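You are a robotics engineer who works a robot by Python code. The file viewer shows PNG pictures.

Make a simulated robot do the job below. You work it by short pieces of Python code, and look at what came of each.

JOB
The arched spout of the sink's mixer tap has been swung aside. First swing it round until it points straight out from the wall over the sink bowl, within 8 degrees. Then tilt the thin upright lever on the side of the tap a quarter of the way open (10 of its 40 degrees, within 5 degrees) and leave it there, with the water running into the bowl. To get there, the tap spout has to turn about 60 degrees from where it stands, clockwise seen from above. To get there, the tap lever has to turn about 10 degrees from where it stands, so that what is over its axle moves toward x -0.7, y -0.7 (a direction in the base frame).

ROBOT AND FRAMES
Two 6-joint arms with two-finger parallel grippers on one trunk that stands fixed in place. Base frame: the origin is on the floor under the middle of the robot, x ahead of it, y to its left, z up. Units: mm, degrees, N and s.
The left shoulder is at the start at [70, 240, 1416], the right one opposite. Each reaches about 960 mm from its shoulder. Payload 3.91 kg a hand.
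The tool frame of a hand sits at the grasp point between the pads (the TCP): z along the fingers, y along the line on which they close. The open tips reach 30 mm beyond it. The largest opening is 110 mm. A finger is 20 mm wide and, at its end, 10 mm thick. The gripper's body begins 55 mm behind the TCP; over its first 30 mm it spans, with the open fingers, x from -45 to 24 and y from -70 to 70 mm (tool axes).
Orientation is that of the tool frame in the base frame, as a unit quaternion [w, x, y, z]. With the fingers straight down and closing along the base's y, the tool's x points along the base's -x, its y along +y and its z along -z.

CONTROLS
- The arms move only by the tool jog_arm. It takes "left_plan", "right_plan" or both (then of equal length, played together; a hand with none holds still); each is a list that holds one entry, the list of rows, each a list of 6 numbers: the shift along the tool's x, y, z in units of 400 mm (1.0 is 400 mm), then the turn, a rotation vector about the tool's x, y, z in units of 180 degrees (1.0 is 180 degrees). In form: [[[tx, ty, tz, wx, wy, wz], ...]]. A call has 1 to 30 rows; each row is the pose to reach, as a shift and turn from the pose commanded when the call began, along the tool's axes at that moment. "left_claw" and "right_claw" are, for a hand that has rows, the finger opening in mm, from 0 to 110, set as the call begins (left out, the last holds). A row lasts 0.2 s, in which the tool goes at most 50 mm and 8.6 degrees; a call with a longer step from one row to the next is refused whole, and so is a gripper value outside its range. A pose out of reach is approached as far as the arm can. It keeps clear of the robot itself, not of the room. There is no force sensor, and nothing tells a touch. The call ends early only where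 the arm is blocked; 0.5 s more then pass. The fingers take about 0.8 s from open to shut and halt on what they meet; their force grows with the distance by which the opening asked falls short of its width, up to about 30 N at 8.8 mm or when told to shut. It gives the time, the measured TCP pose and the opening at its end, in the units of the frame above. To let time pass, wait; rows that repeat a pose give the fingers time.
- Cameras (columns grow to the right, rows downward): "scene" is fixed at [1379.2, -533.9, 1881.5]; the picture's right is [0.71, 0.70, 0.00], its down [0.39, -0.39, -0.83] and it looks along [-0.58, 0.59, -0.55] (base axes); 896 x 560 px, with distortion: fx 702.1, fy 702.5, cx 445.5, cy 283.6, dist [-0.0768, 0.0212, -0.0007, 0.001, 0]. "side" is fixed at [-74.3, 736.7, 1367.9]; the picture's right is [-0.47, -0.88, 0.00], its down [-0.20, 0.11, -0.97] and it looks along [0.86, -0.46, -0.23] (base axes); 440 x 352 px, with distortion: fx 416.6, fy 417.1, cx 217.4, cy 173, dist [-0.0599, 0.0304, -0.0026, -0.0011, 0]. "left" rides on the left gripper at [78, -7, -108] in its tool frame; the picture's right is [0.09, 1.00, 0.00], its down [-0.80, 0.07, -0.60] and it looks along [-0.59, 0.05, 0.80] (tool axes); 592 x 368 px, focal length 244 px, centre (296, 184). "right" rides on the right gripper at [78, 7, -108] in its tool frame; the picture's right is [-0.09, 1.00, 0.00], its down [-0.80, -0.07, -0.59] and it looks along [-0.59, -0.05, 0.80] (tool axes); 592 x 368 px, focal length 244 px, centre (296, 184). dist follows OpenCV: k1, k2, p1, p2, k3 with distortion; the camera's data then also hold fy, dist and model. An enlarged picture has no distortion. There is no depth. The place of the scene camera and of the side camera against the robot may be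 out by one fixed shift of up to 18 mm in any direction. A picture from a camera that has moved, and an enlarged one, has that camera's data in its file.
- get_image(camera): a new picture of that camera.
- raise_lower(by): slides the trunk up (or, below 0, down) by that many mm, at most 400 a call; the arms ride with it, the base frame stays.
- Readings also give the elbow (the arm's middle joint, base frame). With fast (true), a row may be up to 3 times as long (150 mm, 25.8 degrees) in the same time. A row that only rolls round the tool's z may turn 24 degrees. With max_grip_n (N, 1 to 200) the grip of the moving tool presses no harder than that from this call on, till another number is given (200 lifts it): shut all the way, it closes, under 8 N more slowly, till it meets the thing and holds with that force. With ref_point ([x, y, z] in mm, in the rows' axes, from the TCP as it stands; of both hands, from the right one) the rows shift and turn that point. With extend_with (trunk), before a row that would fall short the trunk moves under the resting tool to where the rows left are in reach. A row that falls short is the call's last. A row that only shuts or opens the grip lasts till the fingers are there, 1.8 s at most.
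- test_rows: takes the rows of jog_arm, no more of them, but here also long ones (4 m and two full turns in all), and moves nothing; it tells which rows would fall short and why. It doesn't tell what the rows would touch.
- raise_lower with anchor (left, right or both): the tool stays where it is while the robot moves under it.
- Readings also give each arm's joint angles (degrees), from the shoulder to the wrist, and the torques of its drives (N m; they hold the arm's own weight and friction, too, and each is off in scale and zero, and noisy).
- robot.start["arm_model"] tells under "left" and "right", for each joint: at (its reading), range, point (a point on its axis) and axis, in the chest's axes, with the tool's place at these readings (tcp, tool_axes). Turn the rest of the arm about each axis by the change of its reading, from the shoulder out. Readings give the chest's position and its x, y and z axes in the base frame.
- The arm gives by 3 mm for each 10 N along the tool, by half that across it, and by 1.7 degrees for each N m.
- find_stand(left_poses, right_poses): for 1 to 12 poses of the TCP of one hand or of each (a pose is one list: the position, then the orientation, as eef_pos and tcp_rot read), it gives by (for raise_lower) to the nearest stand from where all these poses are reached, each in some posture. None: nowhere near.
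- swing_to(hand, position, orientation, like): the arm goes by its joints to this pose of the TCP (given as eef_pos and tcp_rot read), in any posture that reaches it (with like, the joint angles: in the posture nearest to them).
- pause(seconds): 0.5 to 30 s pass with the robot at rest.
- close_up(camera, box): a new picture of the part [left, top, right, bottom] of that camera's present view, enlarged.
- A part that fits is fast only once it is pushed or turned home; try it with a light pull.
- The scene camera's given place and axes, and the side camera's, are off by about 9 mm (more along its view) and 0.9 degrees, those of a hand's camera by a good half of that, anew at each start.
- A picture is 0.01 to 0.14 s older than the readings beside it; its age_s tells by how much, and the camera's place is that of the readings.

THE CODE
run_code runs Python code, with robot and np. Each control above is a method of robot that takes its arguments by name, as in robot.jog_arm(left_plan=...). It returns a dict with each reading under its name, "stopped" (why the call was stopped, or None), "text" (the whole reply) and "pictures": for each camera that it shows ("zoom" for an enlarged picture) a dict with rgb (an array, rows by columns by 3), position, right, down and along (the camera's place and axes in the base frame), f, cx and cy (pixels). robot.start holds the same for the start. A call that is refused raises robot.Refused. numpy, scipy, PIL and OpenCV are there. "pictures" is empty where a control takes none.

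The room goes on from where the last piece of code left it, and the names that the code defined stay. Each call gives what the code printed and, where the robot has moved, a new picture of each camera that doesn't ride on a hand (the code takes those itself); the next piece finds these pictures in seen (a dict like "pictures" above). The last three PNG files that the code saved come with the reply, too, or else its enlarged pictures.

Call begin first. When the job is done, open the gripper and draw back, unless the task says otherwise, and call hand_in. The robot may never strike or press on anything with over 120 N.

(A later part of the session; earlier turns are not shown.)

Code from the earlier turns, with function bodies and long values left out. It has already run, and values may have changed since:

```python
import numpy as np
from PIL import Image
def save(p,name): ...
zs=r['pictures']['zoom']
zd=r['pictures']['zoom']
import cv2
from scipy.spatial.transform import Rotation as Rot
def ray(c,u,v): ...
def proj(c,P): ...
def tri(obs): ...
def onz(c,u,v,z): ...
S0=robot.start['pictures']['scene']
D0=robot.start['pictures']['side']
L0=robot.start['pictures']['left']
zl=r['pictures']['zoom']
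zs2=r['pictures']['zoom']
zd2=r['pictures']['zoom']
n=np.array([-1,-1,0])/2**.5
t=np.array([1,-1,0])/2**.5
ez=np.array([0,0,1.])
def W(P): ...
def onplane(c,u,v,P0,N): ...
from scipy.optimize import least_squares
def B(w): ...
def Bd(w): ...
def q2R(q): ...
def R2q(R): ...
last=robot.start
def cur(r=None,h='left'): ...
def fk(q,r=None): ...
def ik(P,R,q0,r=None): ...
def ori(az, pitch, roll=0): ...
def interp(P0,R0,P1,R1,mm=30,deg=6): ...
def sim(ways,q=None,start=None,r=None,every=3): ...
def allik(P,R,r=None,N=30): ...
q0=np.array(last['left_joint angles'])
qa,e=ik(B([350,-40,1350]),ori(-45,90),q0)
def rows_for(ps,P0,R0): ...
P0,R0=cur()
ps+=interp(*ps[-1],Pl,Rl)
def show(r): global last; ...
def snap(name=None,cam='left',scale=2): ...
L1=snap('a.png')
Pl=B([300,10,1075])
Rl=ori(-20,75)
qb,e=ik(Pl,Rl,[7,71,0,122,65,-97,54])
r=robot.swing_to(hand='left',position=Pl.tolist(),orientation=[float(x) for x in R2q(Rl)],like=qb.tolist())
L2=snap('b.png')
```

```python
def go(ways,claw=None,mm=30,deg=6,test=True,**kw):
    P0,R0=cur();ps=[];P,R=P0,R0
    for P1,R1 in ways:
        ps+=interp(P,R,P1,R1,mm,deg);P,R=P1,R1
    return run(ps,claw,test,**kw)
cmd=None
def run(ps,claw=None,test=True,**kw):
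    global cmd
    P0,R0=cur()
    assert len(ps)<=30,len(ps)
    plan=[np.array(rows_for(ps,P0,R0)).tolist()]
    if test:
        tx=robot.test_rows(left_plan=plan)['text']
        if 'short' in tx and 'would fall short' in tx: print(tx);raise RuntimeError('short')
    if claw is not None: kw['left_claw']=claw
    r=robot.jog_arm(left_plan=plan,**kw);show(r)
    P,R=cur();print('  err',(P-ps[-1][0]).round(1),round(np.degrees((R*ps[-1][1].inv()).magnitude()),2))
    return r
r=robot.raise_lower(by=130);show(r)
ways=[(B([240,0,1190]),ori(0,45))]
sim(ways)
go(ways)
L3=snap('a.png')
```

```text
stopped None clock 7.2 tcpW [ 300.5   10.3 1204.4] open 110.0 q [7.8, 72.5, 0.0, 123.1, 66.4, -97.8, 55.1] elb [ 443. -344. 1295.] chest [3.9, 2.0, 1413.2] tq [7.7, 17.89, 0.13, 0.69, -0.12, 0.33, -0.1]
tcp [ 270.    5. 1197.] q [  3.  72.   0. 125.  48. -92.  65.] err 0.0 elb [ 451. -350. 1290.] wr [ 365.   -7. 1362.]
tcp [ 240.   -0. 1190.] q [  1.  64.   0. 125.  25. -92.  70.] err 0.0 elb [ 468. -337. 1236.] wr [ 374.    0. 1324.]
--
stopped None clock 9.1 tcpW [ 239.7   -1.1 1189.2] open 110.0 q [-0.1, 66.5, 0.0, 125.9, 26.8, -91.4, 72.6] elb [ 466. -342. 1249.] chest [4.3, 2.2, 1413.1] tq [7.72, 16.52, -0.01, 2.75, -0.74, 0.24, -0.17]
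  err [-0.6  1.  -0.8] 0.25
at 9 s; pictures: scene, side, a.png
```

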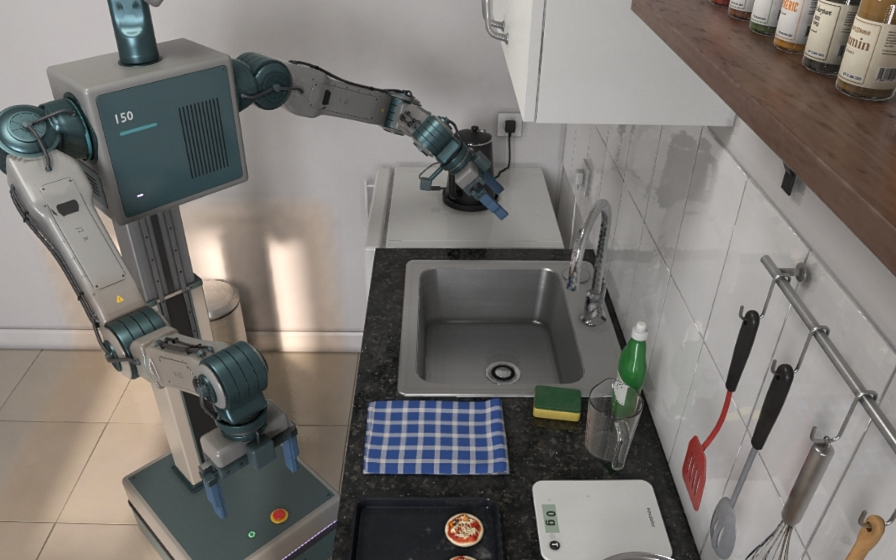

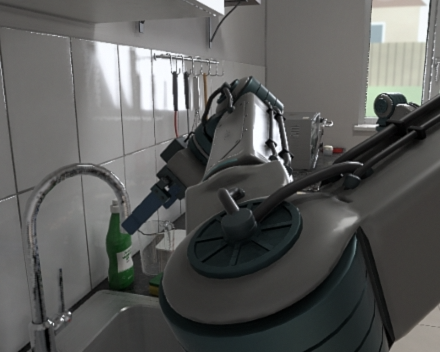

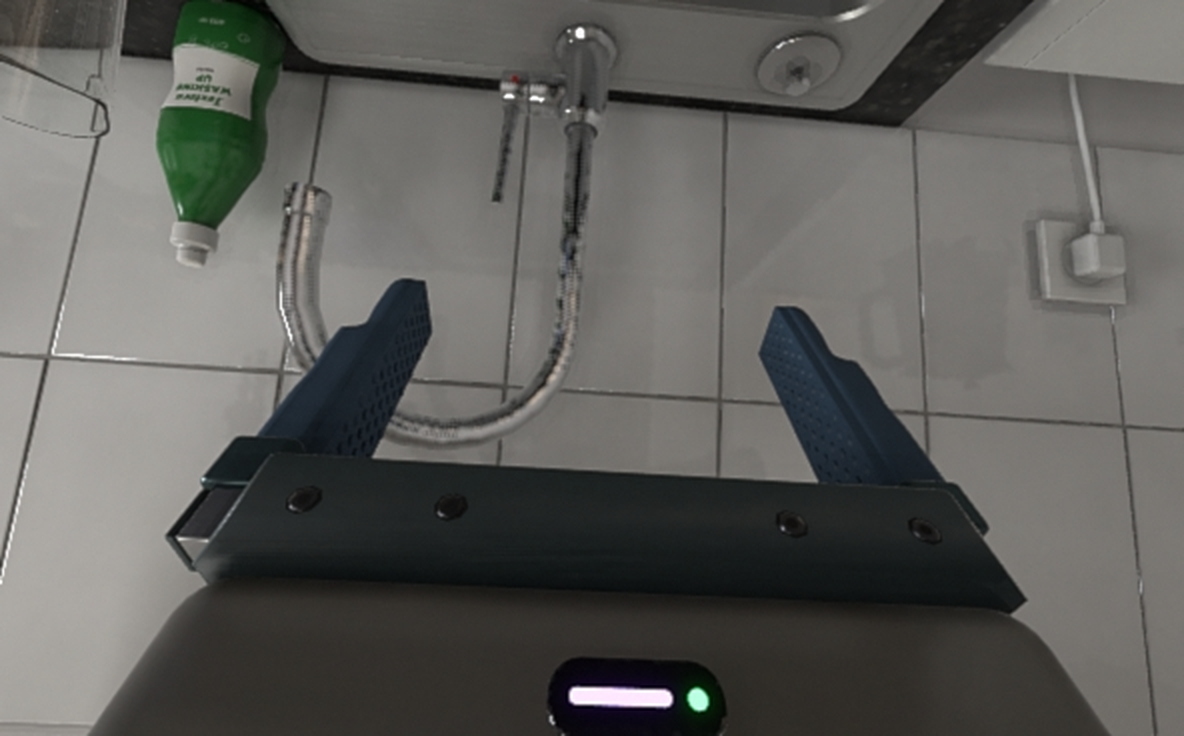

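```python
def zoom(cam,box,name=None):
    p=robot.close_up(camera=cam,box=[int(b) for b in box])['pictures']['zoom']
    if name: save(p,name)
    return p
L3a=zoom('left',[200,0,360,110],'a.png')
L3b=zoom('left',[110,70,210,135],'b.png')
ways=[(B([230,170,1130]),ori(25,45))]
sim(ways)
go(ways)
L4=snap('c.png')
```

```text
tcp [ 236.   72. 1164.] q [  17.   30.    0.  117.   -6. -107.   51.] err 0.0 elb [ 512. -152. 1082.] wr [ 367.   97. 1298.]
tcp [ 231.  146. 1138.] q [  25.   12.    0.  105.  -29. -105.   49.] err 0.0 elb [ 550.  -21. 1059.] wr [ 356.  195. 1273.]
tcp [ 230.  170. 1130.] q [  27.    8.    0.  100.  -35. -104.   51.] err 0.0 elb [ 559.   11. 1063.] wr [ 352.  227. 1264.]
--
stopped None clock 12.1 tcpW [ 229.5  171.2 1129.3] open 110.0 q [27.3, 8.3, 0.0, 100.6, -34.8, -104.8, 51.1] elb [ 559.   12. 1061.] chest [4.8, 0.3, 1413.9] tq [17.91, 3.62, 0.04, 6.52, -0.56, 0.58, -0.16]
  err [ 1.2 -0.5 -0.7] 0.21
at 12 s; pictures: scene, side, a.png, b.png, c.png
```

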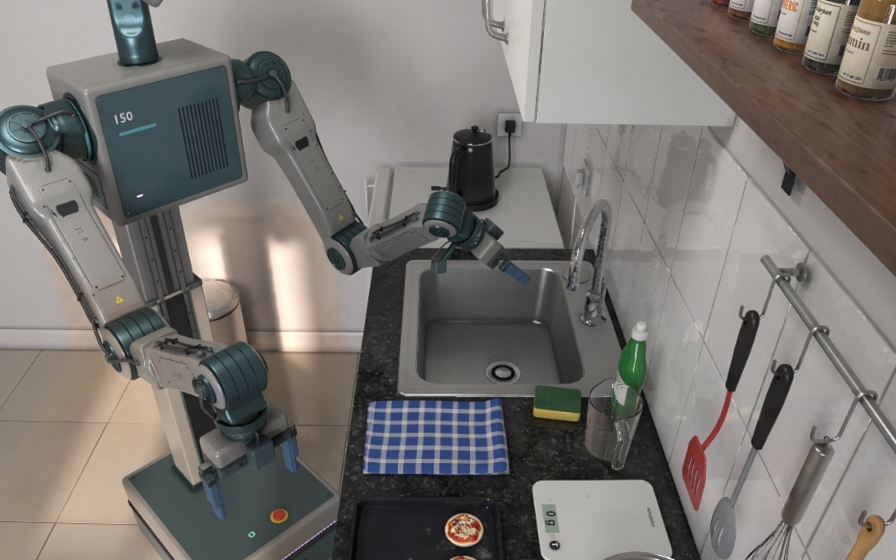

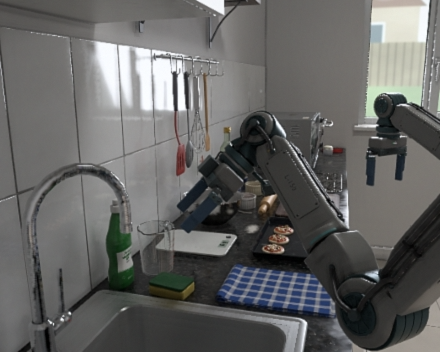

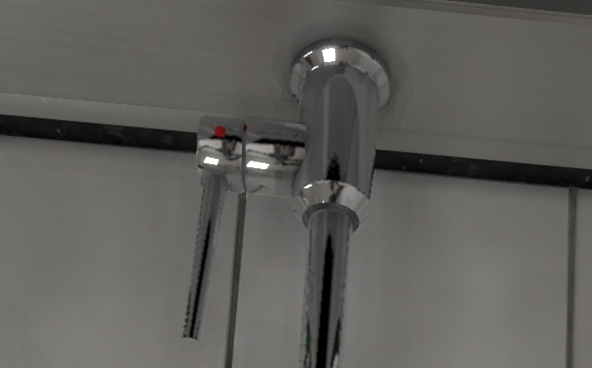

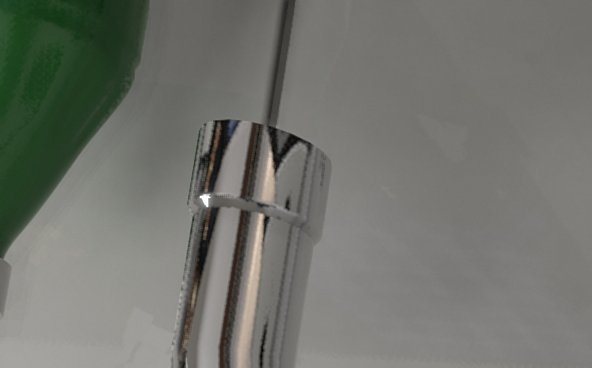

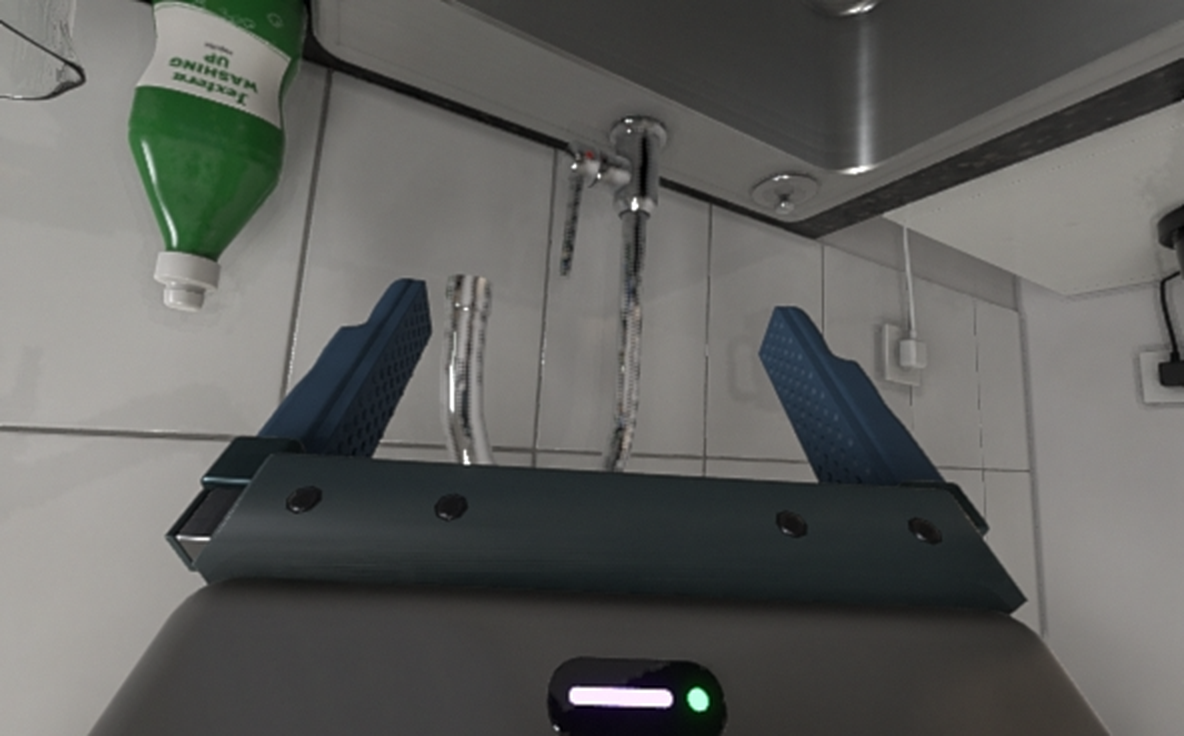

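```python
L4a=zoom('left',[235,45,395,145],'a.png')
L4b=zoom('left',[185,115,285,177],'b.png')
print('lever top',[(W(P),e) for P,e in [tri([(L3a,190,337),(L4,283,137.5),(zl,252,213)])]])
print('outlet',[(W(P),e) for P,e in [tri([(L3b,265,145),(L4,234.5,140)])]])
print('dot',[(W(P),e) for P,e in [tri([(L3a,220,131),(L4,295,78),(zl,234,134)])]])
```

```text
lever top [(array([ -10.45,   73.1 , 1019.3 ]), [0.8, 0.4, 1.1])]
outlet [(array([  79.04,  172.56, 1069.18]), [0.2, 0.2])]
dot [(array([  3.18,  65.59, 916.86]), [0.9, 0.1, 0.8])]
at 12 s; pictures: a.png, b.png
```

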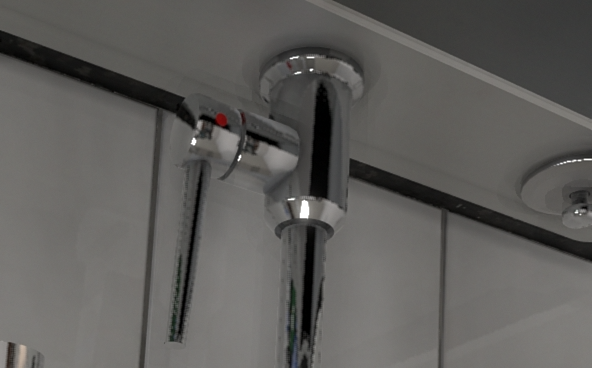

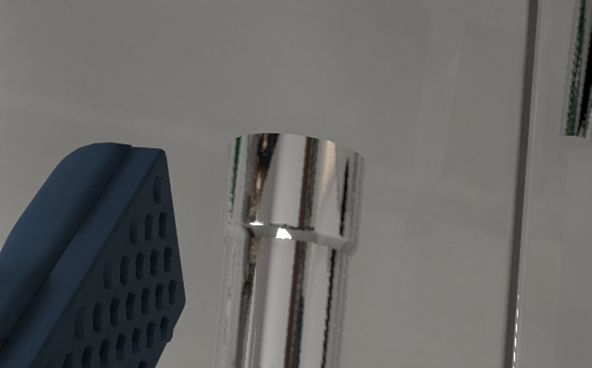

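```python
CP=np.array([78,-7,-108.])
Pc,Rc=cur()
tips=np.array([[10,-55,30],[-10,-55,30],[10,55,30],[-10,55,30]],float)
print(proj(L4,Pc+Rc.apply(tips))*2)
def kind(c):
    p=np.array(c['position'])
    if np.allclose(p,S0['position'],atol=1): return 1
    if np.allclose(p,D0['position'],atol=1): return 2
    return 0
X=np.zeros((3,6))
def corr(c,Xs=None):
    x=(X if Xs is None else Xs)[kind(c)]
    A=np.stack([c['right'],c['down'],c['along']],1)
    U,_,Vt=np.linalg.svd(A);A=U@Vt
    A2=A@Rot.from_rotvec(np.radians(x[3:])).as_matrix()
    d=dict(c);d['position']=np.array(c['position'])+A@x[:3];d['right'],d['down'],d['along']=A2.T
    return d
feats={
'ltop':[(L3a,190,337),(L4a,175,340),(zl,252,213),(zs2,534,99),(zd2,238,51)],
'dot':[(L3a,220,131),(L4a,222,120),(zl,234,134),(zs2,412,404),(zd2,276,252),(L2,310,215.5)],
'collar':[(L3a,332,219),(L4a,304,231),(zl,302,128),(zs2,453,186),(zd2,160,260)],
'outlet':[(L3b,266,145),(L4b,296,150),(zs2,254,152),(zd,241,137),(zl,101,246)],
'drain':[(L0,311.7,89.8),(L1,315,103),(L2,315.5,57.5),(S0,502,372)],
'bottle':[(L3,95.5,130),(L4,91,151),(zs,627,506),(zd,222,85)],
'plug':[(L3,398.5,43),(L4,392.5,104),(L2,443,187.5),(L1,437,144.5),(L0,416,121.2)],
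'tile1':[(L3,360,200),(L4,352.5,229)],
'tile2':[(L3,252.5,193),(L4,267,226)],
}
names=list(feats)
pts0=np.array([tri(feats[k])[0] for k in names])
def res(v):
    Xs=v[:18].reshape(3,6);pts=v[18:].reshape(-1,3);out=[]
    for k,P in zip(names,pts):
        for c,u,w in feats[k]:
            s=c['f']/[244,702,416][kind(c)]
            out+=list((proj(corr(c,Xs),P)[0]-[u,w])/(0.5*s**.7))
    out+=list((Xs/np.array([[3,3,3,.35,.35,.35],[9,9,12,.6,.6,.6],[9,9,12,.6,.6,.6]])).ravel())
    return np.array(out)
s=least_squares(res,np.r_[np.zeros(18),pts0.ravel()],loss='soft_l1')
X=s.x[:18].reshape(3,6);print(X)
FP=dict(zip(names,s.x[18:].reshape(-1,3)))
for k in names: print(k,W(FP[k]),[np.round(proj(corr(c),FP[k])[0]-[u,w],1).tolist() for c,u,w in feats[k]])
print(proj(corr(L4),Pc+Rc.apply(tips))*2)
ft=zoom('left',[180,120,420,240],'c.png');print(proj(corr(ft),Pc+Rc.apply(tips)),proj(ft,Pc+Rc.apply(tips)))
```

```text
[[415.66 255.37]
 [423.37 312.58]
 [769.58 283.83]
 [751.74 336.97]]
[[-0.74  0.23 -2.3  -0.28 -0.14  0.07]
 [ 6.64 -0.97  9.33 -0.03  0.37 -0.67]
 [-9.88  1.71 16.14  0.44  0.51  1.31]]
ltop [ -12.57   75.94 1021.3 ] [[-0.7, 0.8], [0.1, 0.6], [0.8, 1.4], [-2.5, 1.8], [-0.1, 3.1]]
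dot [  3.46  67.82 918.84] [[0.2, 0.0], [-0.6, -0.3], [-0.2, -1.4], [0.5, -1.7], [-0.1, -0.1], [-0.2, -0.1]]
collar [-14.31   8.99 948.66] [[0.8, 0.2], [0.7, -1.2], [0.1, 1.0], [0.1, 1.0], [0.0, -1.2]]
outlet [  80.2   174.04 1070.98] [[0.5, 0.1], [-0.4, -0.3], [-0.5, -0.9], [-0.2, 0.2], [-1.2, 0.2]]
drain [192.55  11.16 700.48] [[0.5, 0.1], [-0.5, -0.2], [-0.1, -0.1], [0.3, -0.1]]
bottle [ -25.52  319.92 1087.45] [[-0.4, -0.2], [0.6, 0.0], [0.8, 0.1], [0.5, -0.4]]
plug [  -4.69 -176.83  892.05] [[-0.0, -0.4], [-0.4, -0.1], [0.5, 1.0], [0.1, -1.0], [-0.8, 0.4]]
tile1 [ -76.67 -137.63 1167.67] [[-0.1, 0.2], [0.1, -0.3]]
tile2 [ -80.08   63.78 1168.77] [[-0.1, 0.6], [0.1, -0.6]]
[[421.8  254.14]
 [429.19 310.5 ]
 [770.71 281.6 ]
 [753.08 334.12]]
[[ 76.18  53.47]
 [ 85.29 122.98]
 [506.52  87.33]
 [484.78 152.11]] [[ 68.6   54.98]
 [ 78.11 125.54]
 [505.12  90.08]
 [483.13 155.63]]
at 12 s; pictures: c.png
```

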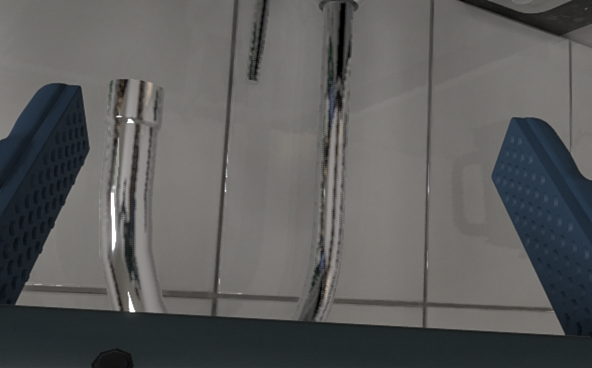

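```python
ways=[(B([230,150,1130]),ori(20,40,-90))]
sim(ways,every=8)
go(ways,deg=8)
L5=snap('a.png')
def box_about(c,P,w=130,h=81):
    u,v=proj(corr(c),P)[0];Wd,H=c['rgb'].shape[1],c['rgb'].shape[0]
    l=int(np.clip(u-w/2,0,Wd-w));tp=int(np.clip(v-h/2,0,H-h));return [l,tp,l+w,tp+h]
L5a=zoom('left',box_about(L5,B([-10,40,960])),'b.png')
L5b=zoom('left',box_about(L5,FP['outlet'],100,62),'c.png')
for k in names: print(k,proj(corr(L5),FP[k])*2,proj(corr(L5a),FP[k]),proj(corr(L5b),FP[k]))
```

```text
tcp [ 230.  160. 1130.] q [  25.   10.    0.  103.  -33. -102.   98.] err 0.0 elb [ 563.   -9. 1057.] wr [ 360.  210. 1259.]
tcp [ 230.  150. 1130.] q [ 23.  11.   0. 105. -34. -99. 139.] err 0.0 elb [ 569.  -21. 1051.] wr [ 367.  200. 1252.]
--
stopped None clock 14.9 tcpW [ 230.8  149.9 1131.8] open 110.0 q [22.8, 10.5, 0.0, 105.6, -34.1, -100.1, 138.4] elb [ 567.  -22. 1051.] chest [4.7, 0.3, 1413.9] tq [15.64, 3.93, 0.17, 7.47, -0.56, 0.73, -0.07]
  err [-0.6 -0.5  1.8] 0.15
ltop [[483.12 109.93]] [[157.64  90.59]] [[192.67 325.31]]
dot [[604.53 126.75]] [[433.46 128.8 ]] [[552.09 375.09]]
collar [[545.54 180.73]] [[299.44 251.44]] [[377.45 534.9 ]]
outlet [[518.9    9.67]] [[ 238.92 -137.21]] [[298.59  28.47]]
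drain [[856.65 277.14]] [[1006.26  470.46]] [[1298.48  820.3 ]]
bottle [[ 349.79 -896.01]] [[ -145.28 -2194.85]] [[ -202.05 -2652.75]]
plug [[552.39 312.19]] [[315.  550.1]] [[397.73 924.08]]
tile1 [[271.12 307.51]] [[-324.01  539.47]] [[-434.94  910.22]]
tile2 [[199.99  73.37]] [[-485.63    7.53]] [[-645.54  217.08]]
at 15 s; pictures: scene, side, a.png, b.png, c.png
```

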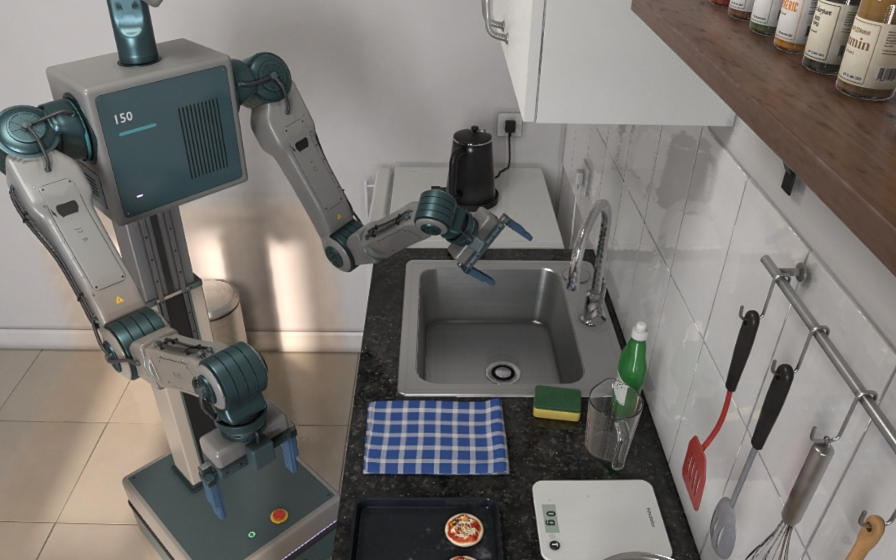

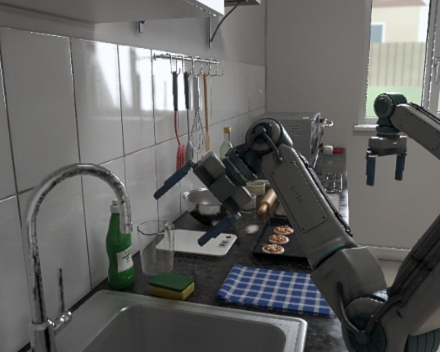

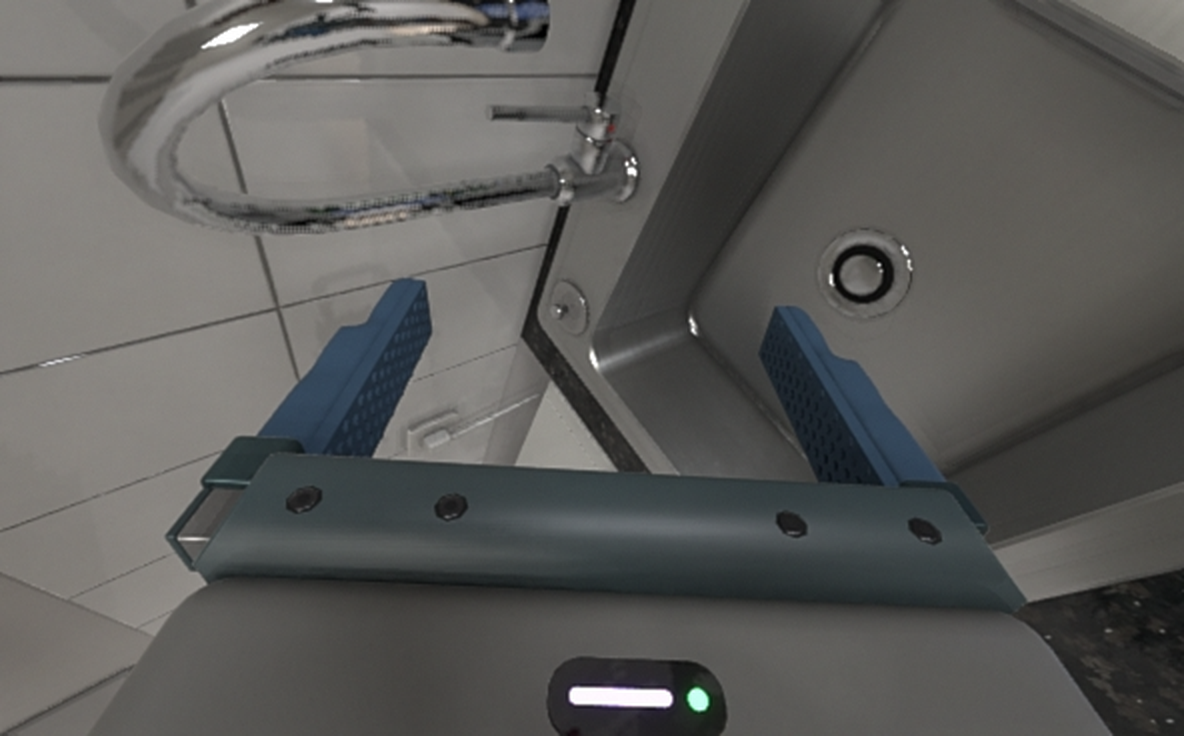

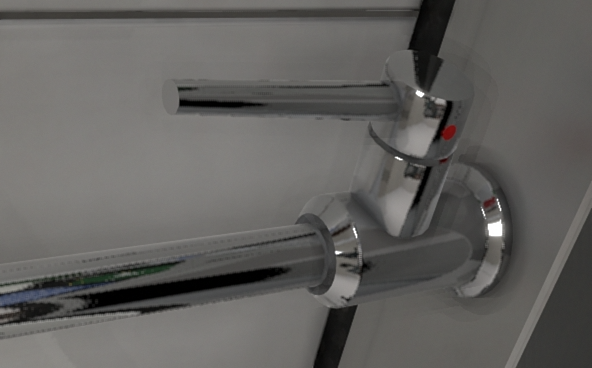

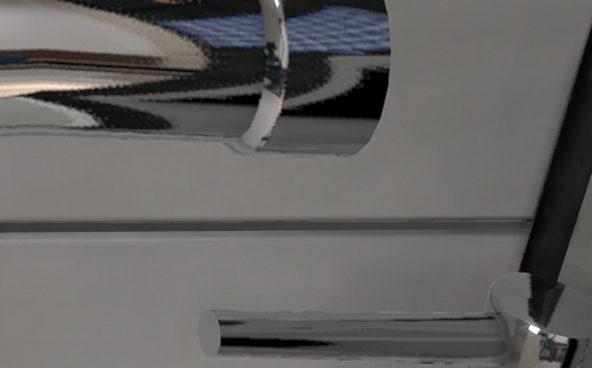

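```python
feats['ltop']+=[(L5a,171,96),(L5b,209,333)]
feats['dot']+=[(L5a,449,132)]
feats['collar']+=[(L5a,313,254)]
feats['drain']+=[(L5,432,136.5)]
feats['plug']+=[(L5,279,155.3)]
feats['tile1']+=[(L5,139,154)]
def bundle():
    global X,FP,names
    names=list(feats)
    pts0=np.array([tri(feats[k])[0] for k in names])
    s=least_squares(res,np.r_[np.zeros(18),pts0.ravel()],loss='soft_l1')
    X=s.x[:18].reshape(3,6);print(X)
    FP=dict(zip(names,s.x[18:].reshape(-1,3)))
    for k in names: print(k,W(FP[k]),[np.round(proj(corr(c),FP[k])[0]-[u,w],1).tolist() for c,u,w in feats[k]])
bundle()
print(proj(corr(ft),Pc+Rc.apply(tips)))
PV=FP['collar'].copy();d=W(FP['outlet'])-W(PV);reach=np.hypot(*d[:2]);az0=np.degrees(np.arctan2(d[1],d[0]));print(reach,az0)
def spout(az,zc,N=24):
    u=np.cos(np.radians(az))*n+np.sin(np.radians(az))*t;c=np.array([PV[0],PV[1],0]);r=reach/2
    pts=[c+ez*z for z in np.linspace(PV[2],zc,8)]
    pts+=[c+u*(r-r*np.cos(a))+ez*(zc+r*np.sin(a)) for a in np.linspace(0,np.pi,N)]
    pts+=[c+u*reach+ez*FP['outlet'][2]]
    return np.array(pts)
def overlay(c,pts,name,scale=1):
    im=cv2.resize(np.ascontiguousarray(c['rgb']),None,fx=scale,fy=scale,interpolation=cv2.INTER_CUBIC)
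    for u,v in proj(corr(c),pts)*scale:
        if abs(u)<1e4 and abs(v)<1e4: cv2.circle(im,(int(round(u)),int(round(v))),2,(255,0,0),-1)
    Image.fromarray(im).save(name)
sp=spout(az0,1105)
overlay(L3,sp,'a.png',2);overlay(zd,sp,'b.png',2);overlay(L5,sp,'c.png',2)
```

```text
[[-0.9  -3.85 -4.2  -0.51 -0.38  0.08]
 [-0.2   2.15 -0.08 -0.12  0.51 -1.04]
 [-7.53  3.59 16.21  0.42  0.54  1.45]]
ltop [ -11.86   78.23 1019.44] [[-0.9, 2.4], [0.7, 1.4], [0.7, 2.3], [-1.5, 0.2], [-0.3, 2.0], [0.4, 0.0], [1.5, -0.6]]
dot [  3.93  70.1  915.92] [[0.1, 0.0], [-0.2, -1.8], [0.1, -0.9], [-0.0, -2.7], [-0.1, -0.1], [-0.4, -0.4], [-1.7, -0.4]]
collar [-13.86  11.17 945.87] [[0.7, 0.0], [1.5, -2.6], [0.1, 1.7], [0.5, 1.1], [0.2, -1.2], [-0.5, -0.0]]
outlet [  81.62  176.4  1068.21] [[0.1, 1.0], [-0.1, -1.1], [-0.1, -1.5], [-0.2, 0.4], [-1.2, -0.0]]
drain [192.38  13.53 692.77] [[0.8, 0.3], [-0.2, 0.1], [-0.4, -0.2], [0.4, 0.3], [-0.2, 1.4]]
bottle [ -24.57  323.17 1085.04] [[-0.1, -0.0], [0.4, 0.2], [0.2, 1.1], [0.4, -0.5]]
plug [  -6.49 -176.22  887.75] [[0.2, -0.5], [-0.3, -0.8], [-0.1, 0.9], [0.3, -0.4], [-0.3, 0.9], [-0.6, 0.4]]
tile1 [ -77.49 -136.07 1165.38] [[-0.1, 0.1], [0.2, -0.6], [-0.2, 0.0]]
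tile2 [ -80.11   66.39 1166.9 ] [[-0.1, 0.7], [0.1, -0.7]]
[[ 82.04  69.01]
 [ 90.88 136.41]
 [507.38 101.51]
 [485.88 164.52]]
190.83562447916418 59.97885027661657
at 15 s; pictures: a.png, b.png, c.png
```

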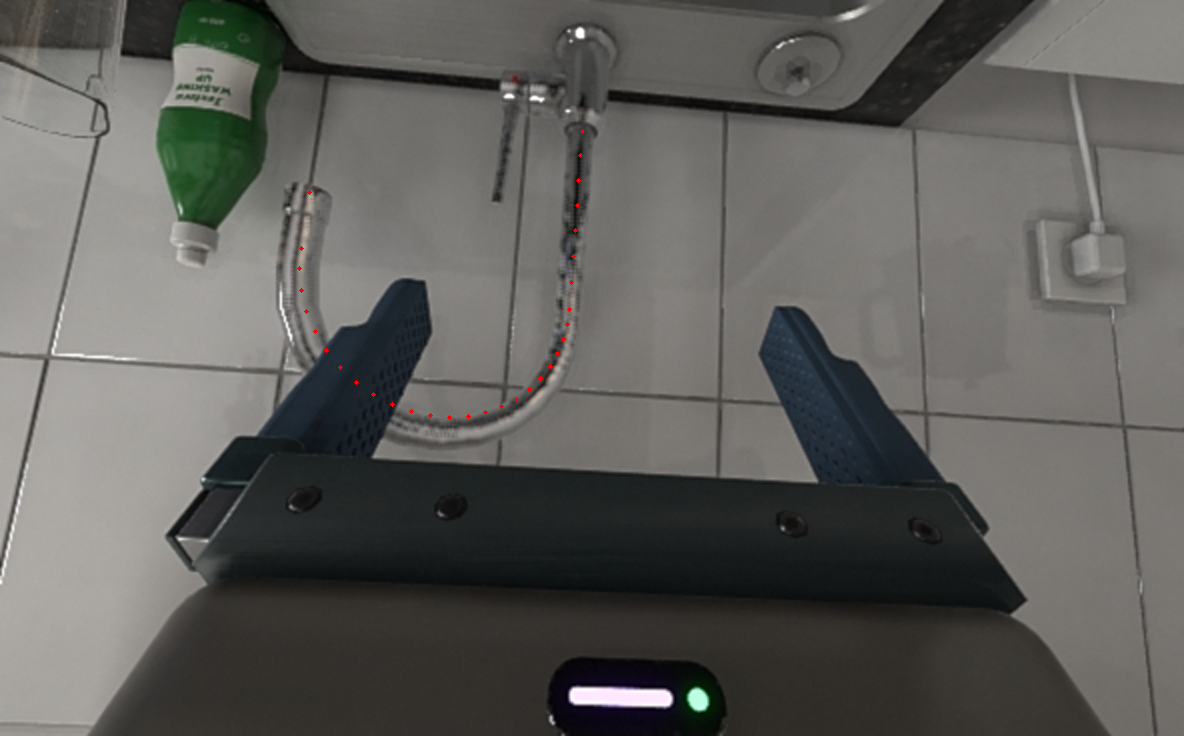

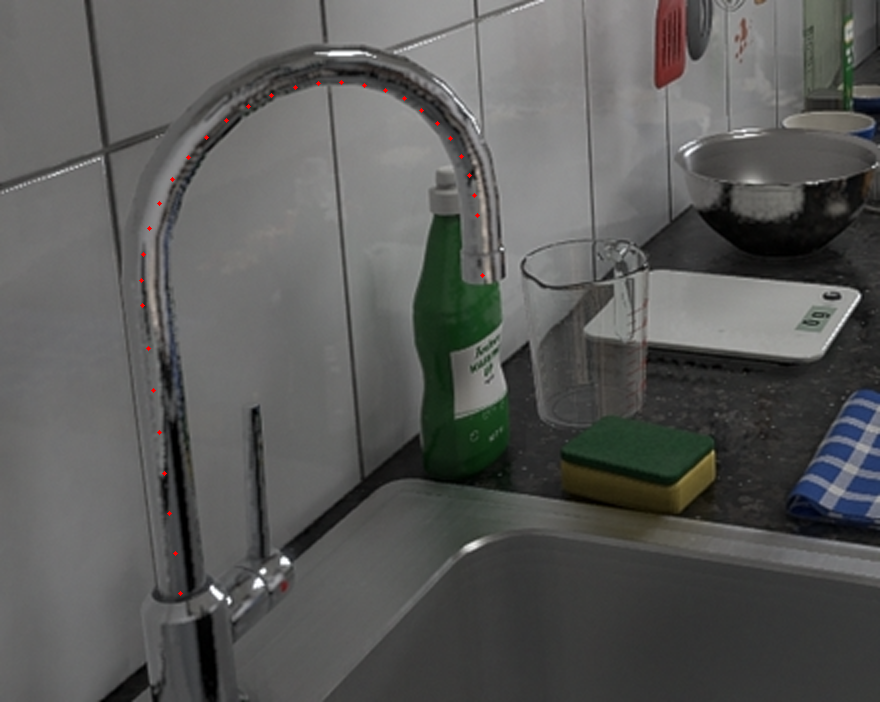

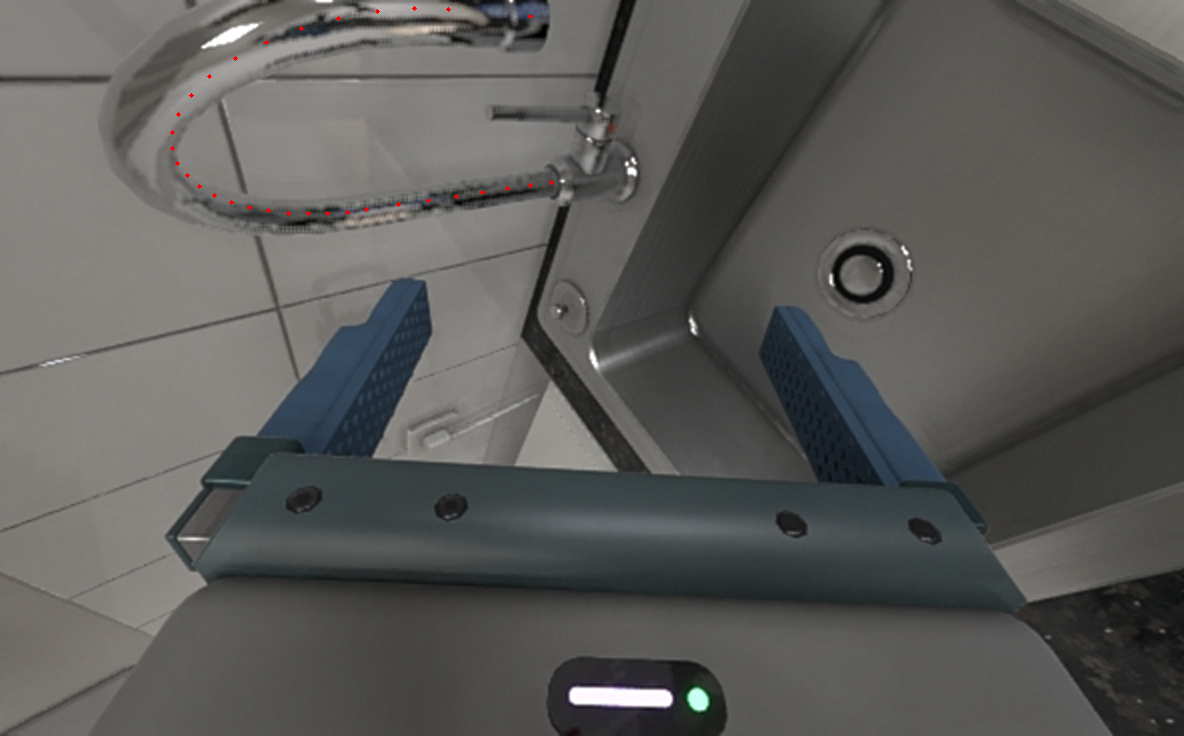

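```python
ZC=1117.
def spose(az,back=0,al=35):
    u=np.cos(np.radians(az))*n+np.sin(np.radians(az))*t;r=reach/2
    P=np.array([PV[0],PV[1],0])+u*(r+r*np.cos(np.radians(al)))+ez*(ZC+r*np.sin(np.radians(al)))
    R=ori(az,al);return P-R.apply([0,0,back]),R
ways=[(B([230,200,1180]),ori(35,38,0)),spose(60,110),spose(60,0)]+[spose(a) for a in (45,30,15,0)]+[spose(0,80)]
sim(ways,every=5)
```

```text
tcp [ 231.  168. 1149.] q [  28.    8.    0.  101.  -39. -104.  108.] err 0.0 elb [ 561.   18. 1065.] wr [ 359.  230. 1275.]
tcp [ 230.  186. 1166.] q [  32.    4.    0.   97.  -46. -106.   77.] err 0.0 elb [ 559.   53. 1079.] wr [ 353.  261. 1289.]
tcp [ 230.  200. 1180.] q [  35.    2.    0.   94.  -52. -106.   54.] err 0.0 elb [ 561.   77. 1089.] wr [ 353.  286. 1297.]
--
tcp [ 118.  240. 1235.] q [  63.    5.    0.   46.  -56. -110.   80.] err 0.0 elb [ 457.  146. 1245.] wr [ 196.  374. 1344.]
--
tcp [  73.  161. 1172.] q [  57.   13.    0.   47.  -49. -103.   82.] err 0.0 elb [ 438.   90. 1212.] wr [ 151.  296. 1281.]
--
tcp [ 109.  134. 1172.] q [  42.   15.    0.   74.  -44. -102.   65.] err 0.0 elb [ 472.   33. 1135.] wr [ 219.  244. 1281.]
--
tcp [ 136.   98. 1172.] q [ 31.  21.   0.  93. -32. -99.  55.] err 0.0 elb [ 491.  -43. 1097.] wr [ 271.  176. 1281.]
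--
tcp [ 154.   56. 1172.] q [ 20.  33.   0. 106. -13. -94.  52.] err 0.0 elb [ 492. -152. 1099.] wr [ 304.   96. 1281.]
--
tcp [ 160.   11. 1172.] q [  6.  53.   0. 113.   9. -81.  59.] err 0.0 elb [ 481. -291. 1174.] wr [ 315.   11. 1281.]
--
tcp [ 225.   11. 1218.] q [  4.  60.   0. 126.  14. -92.  67.] err 0.0 elb [ 472. -318. 1210.] wr [ 381.   11. 1327.]
--
at 15 s; pictures: none, as the robot has not moved
```

```python
go([(B([230,200,1180]),ori(35,38,0))],deg=8,claw=80)
go([spose(60,85)])
L6=snap()
overlay(L6,np.vstack([spout(az0,ZC)]),'a.png',2)
```

```text
stopped None clock 17.7 tcpW [ 228.7  200.2 1179.6] open 79.8 q [34.6, 1.6, 0.0, 94.8, -52.3, -106.5, 53.0] elb [ 562.   75. 1089.] chest [5.1, -0.1, 1413.9] tq [18.92, 0.76, 0.25, 7.19, -0.67, 0.68, -0.16]
  err [ 1.   0.8 -0.4] 0.33
stopped None clock 19.5 tcpW [ 109.4  221.5 1221.2] open 79.8 q [60.1, 6.8, 0.0, 50.0, -55.3, -109.4, 78.6] elb [ 455.  130. 1227.] chest [5.0, 0.1, 1413.9] tq [27.21, 2.37, -0.08, 7.5, -0.69, 0.31, -0.12]
  err [-1.3 -1.   0.7] 0.26
at 19 s; pictures: scene, side, a.png
```

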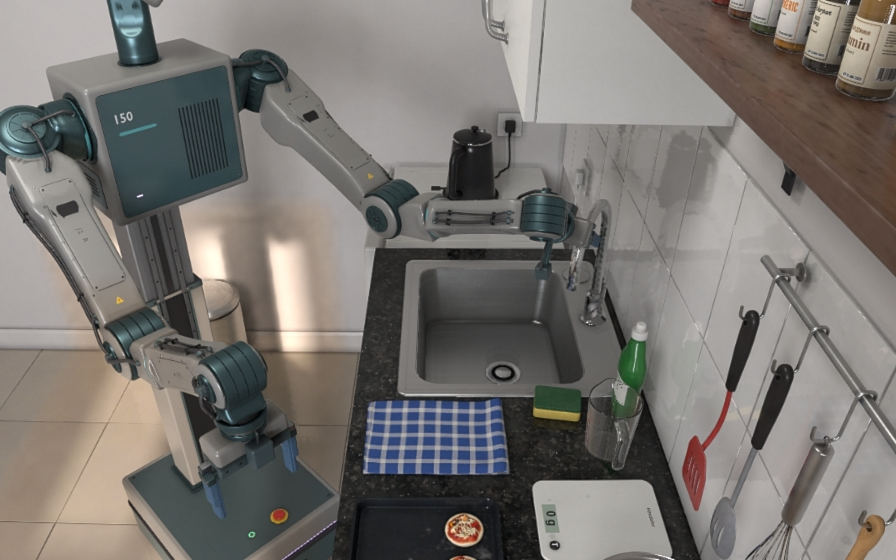

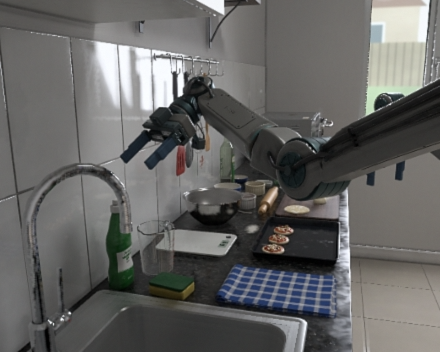

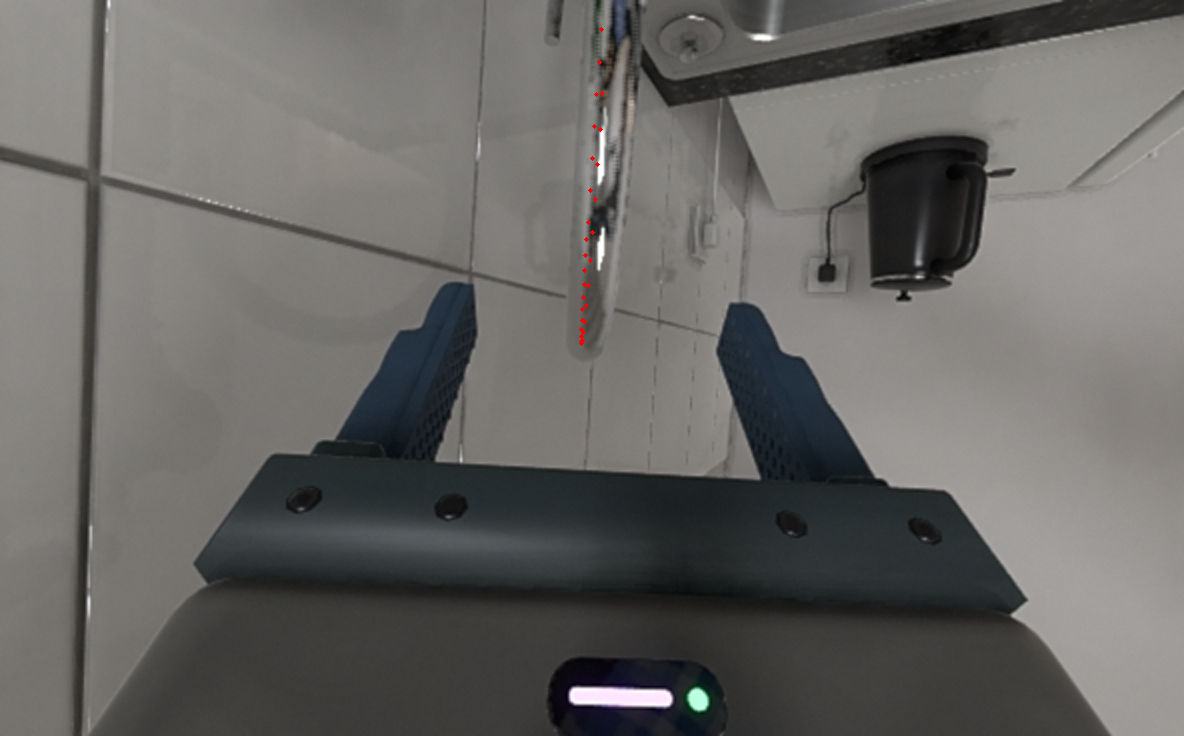

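```python
go([spose(59.3,0)],mm=15)
L7=snap();overlay(L7,spout(59.3,ZC),'a.png',2)
z=zoom('side',[20,110,220,270],'b.png')
```

```text
stopped None clock 21.7 tcpW [  72.9  161.  1172.1] open 79.8 q [55.1, 12.8, 0.0, 50.9, -49.6, -104.0, 79.6] elb [ 440.   82. 1204.] chest [5.7, 2.1, 1412.4] tq [25.04, 4.09, -0.05, 8.06, -0.76, 0.2, -0.17]
  err [1.7 0.9 0.4] 0.24
at 22 s; pictures: scene, side, a.png, b.png
```

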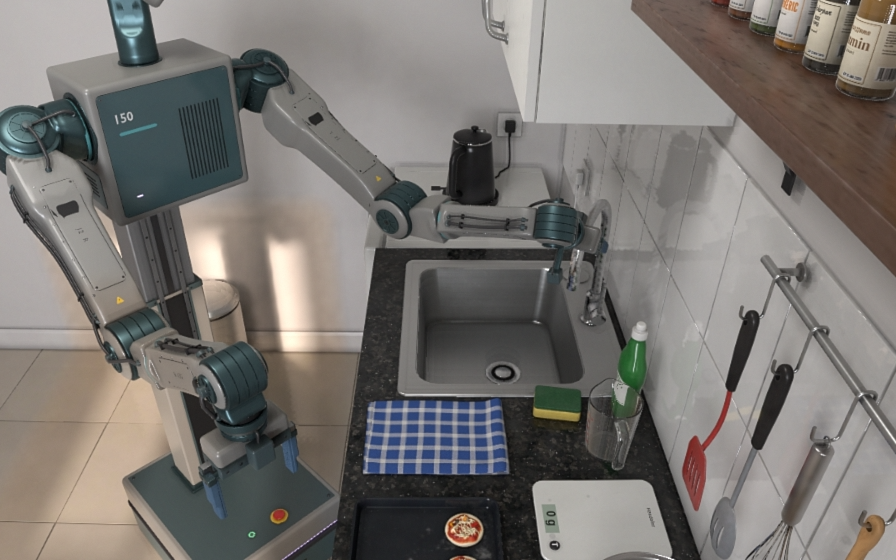

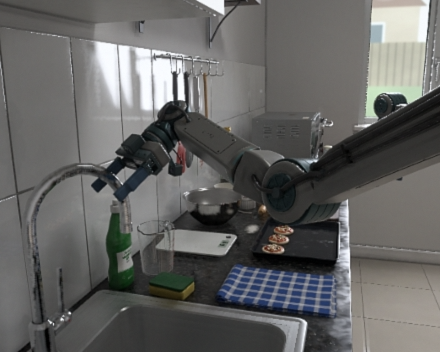

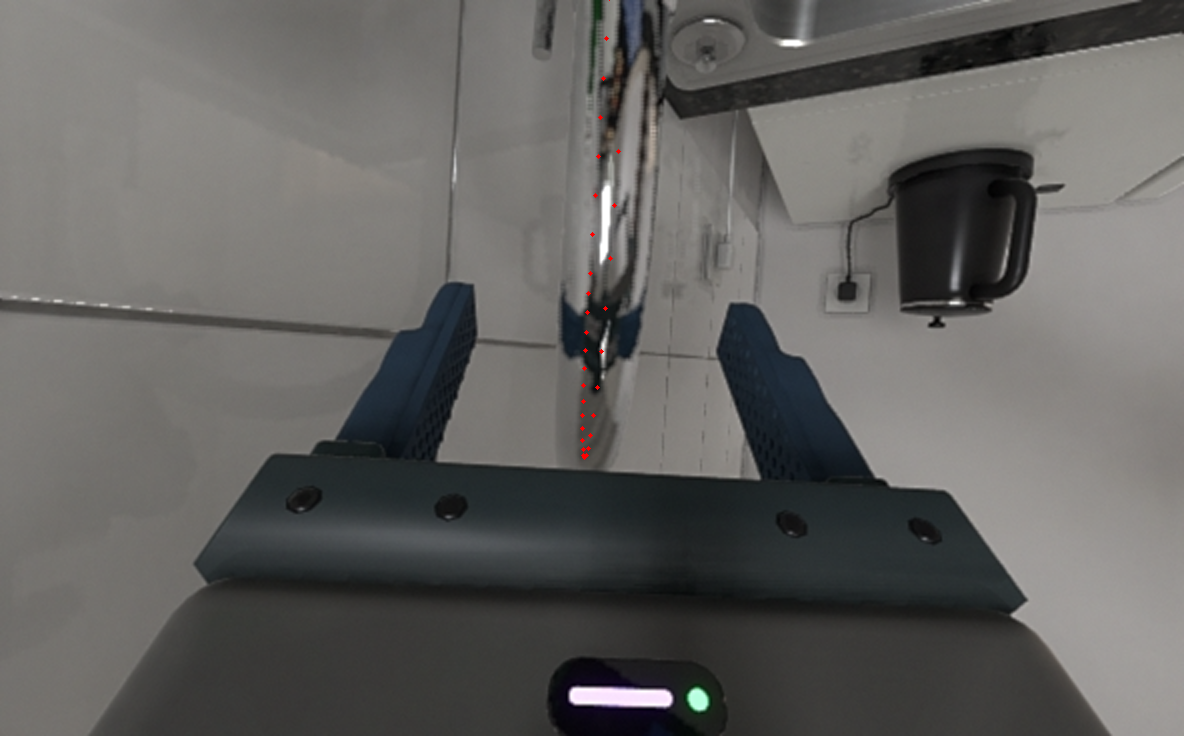

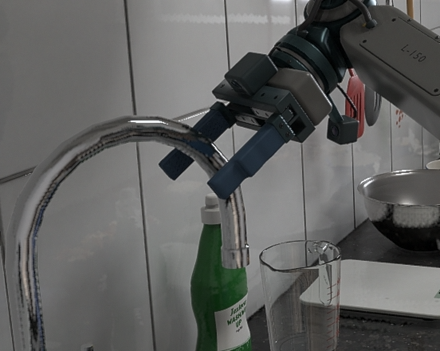

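```python
run([spose(59.3)],claw=0,max_grip_n=12)
run([spose(a) for a in np.linspace(59.3,45,9)[1:]])
L8=snap();overlay(L8,spout(45,ZC),'a.png',2)
z=zoom('side',[20,110,220,270]);overlay(z,spout(45,ZC),'b.png',2)
```

```text
stopped None clock 23.3 tcpW [  76.2  160.2 1171. ] open 55.9 q [54.8, 12.8, 0.0, 51.6, -49.3, -104.4, 79.9] elb [ 438.   83. 1200.] chest [5.6, 2.0, 1412.4] tq [25.68, 4.27, 0.02, 7.71, -0.85, 0.32, -0.12]
  err [-1.2 -0.9 -0.7] 0.44
stopped None clock 26.0 tcpW [ 108.8  133.6 1172. ] open 23.1 q [41.8, 15.1, 0.0, 76.2, -43.8, -102.5, 64.3] elb [ 474.   30. 1133.] chest [5.4, 1.7, 1412.4] tq [22.35, 6.42, -0.29, 7.1, -0.72, 0.65, -0.07]
  err [-0.1  0.3  0.3] 0.31
at 26 s; pictures: scene, side, a.png, b.png
```

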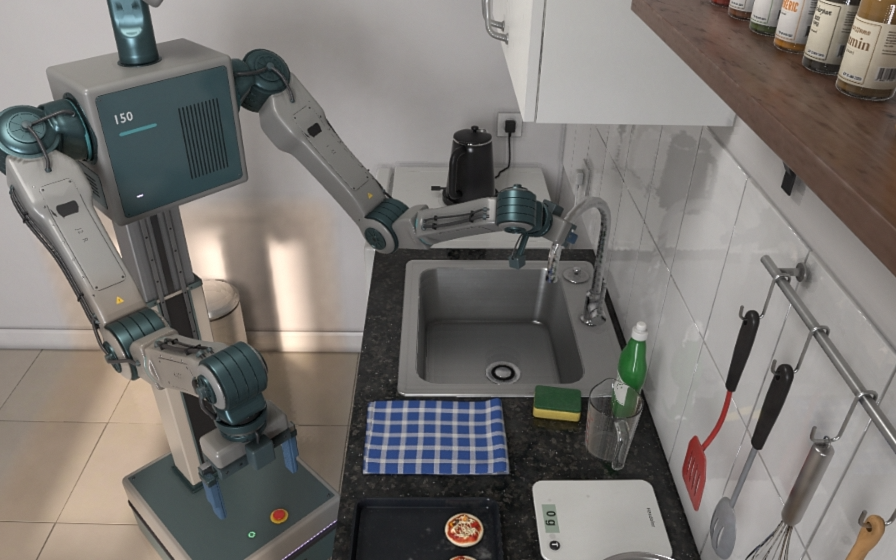

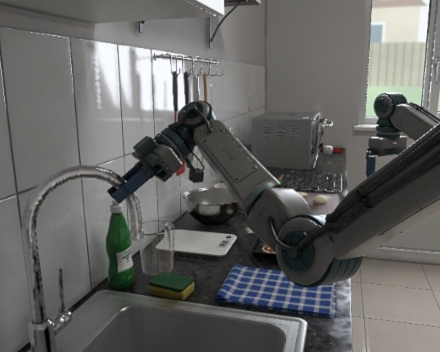

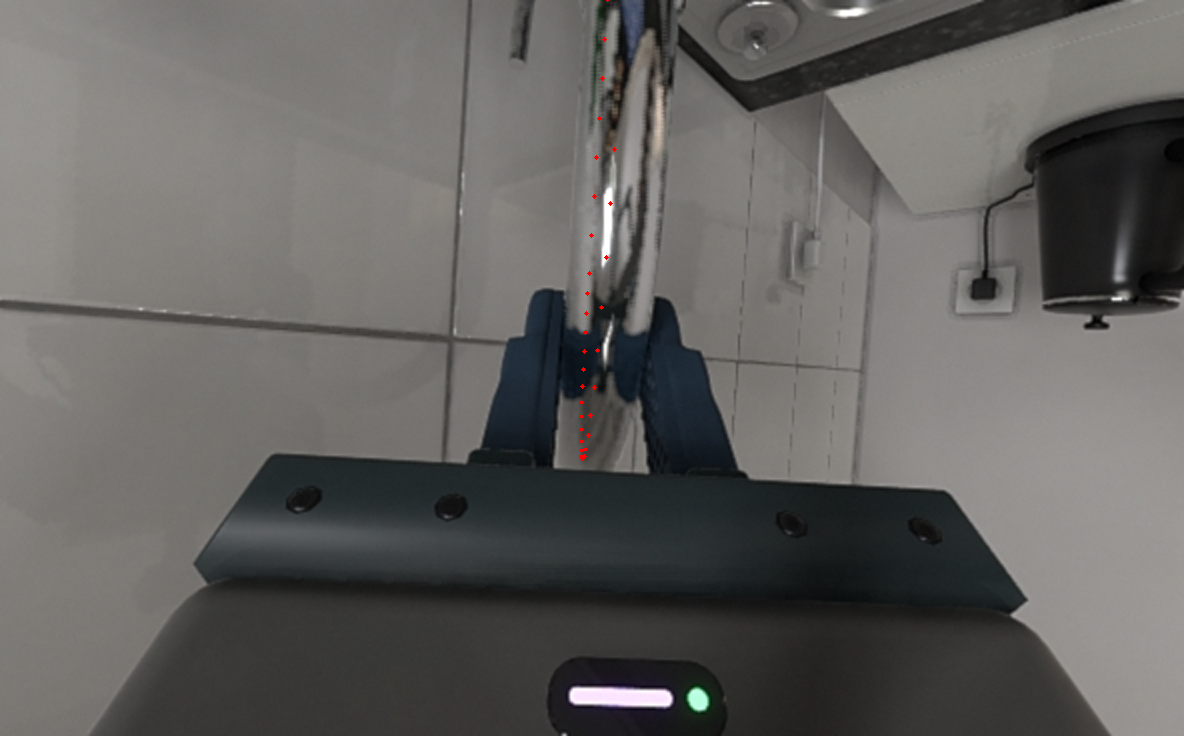

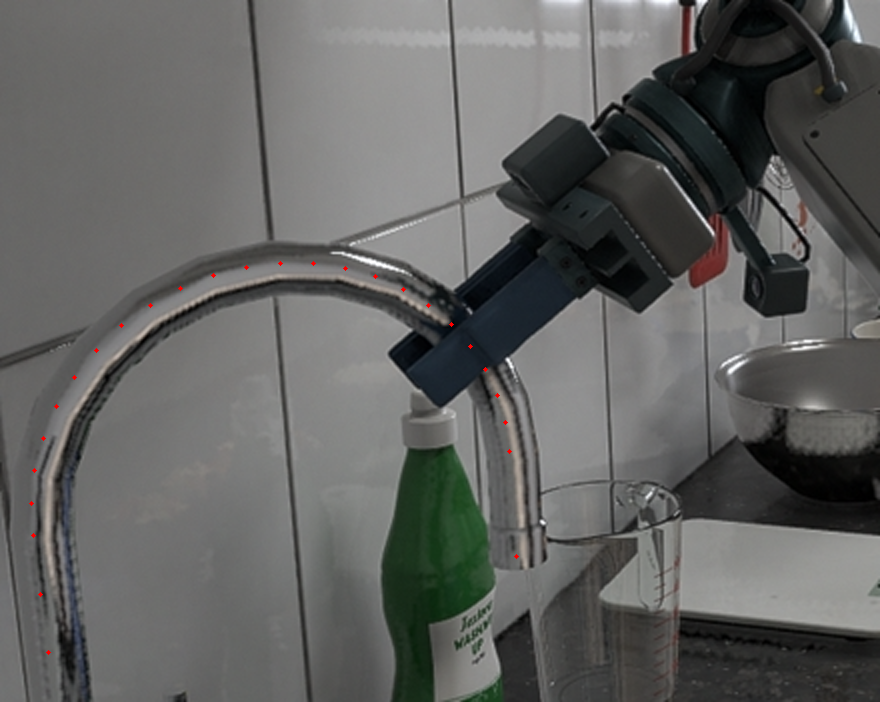

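```python
run([spose(a) for a in np.linspace(45,0.3,24)[1:]])
L9=snap();overlay(L9,spout(0,ZC),'a.png',2)
z=zoom('scene',[470,170,650,340]);overlay(z,spout(0,ZC),'b.png',1)
```

```text
stopped None clock 31.3 tcpW [ 159.7   12.3 1172.4] open 23.1 q [6.3, 53.4, 0.0, 113.5, 9.2, -82.3, 59.5] elb [ 477. -290. 1173.] chest [4.5, 1.3, 1413.7] tq [7.99, 15.72, -0.31, 3.26, -0.3, 0.26, -0.1]
  err [ 0.2 -0.1  0.7] 0.19
at 31 s; pictures: scene, side, a.png, b.png
```

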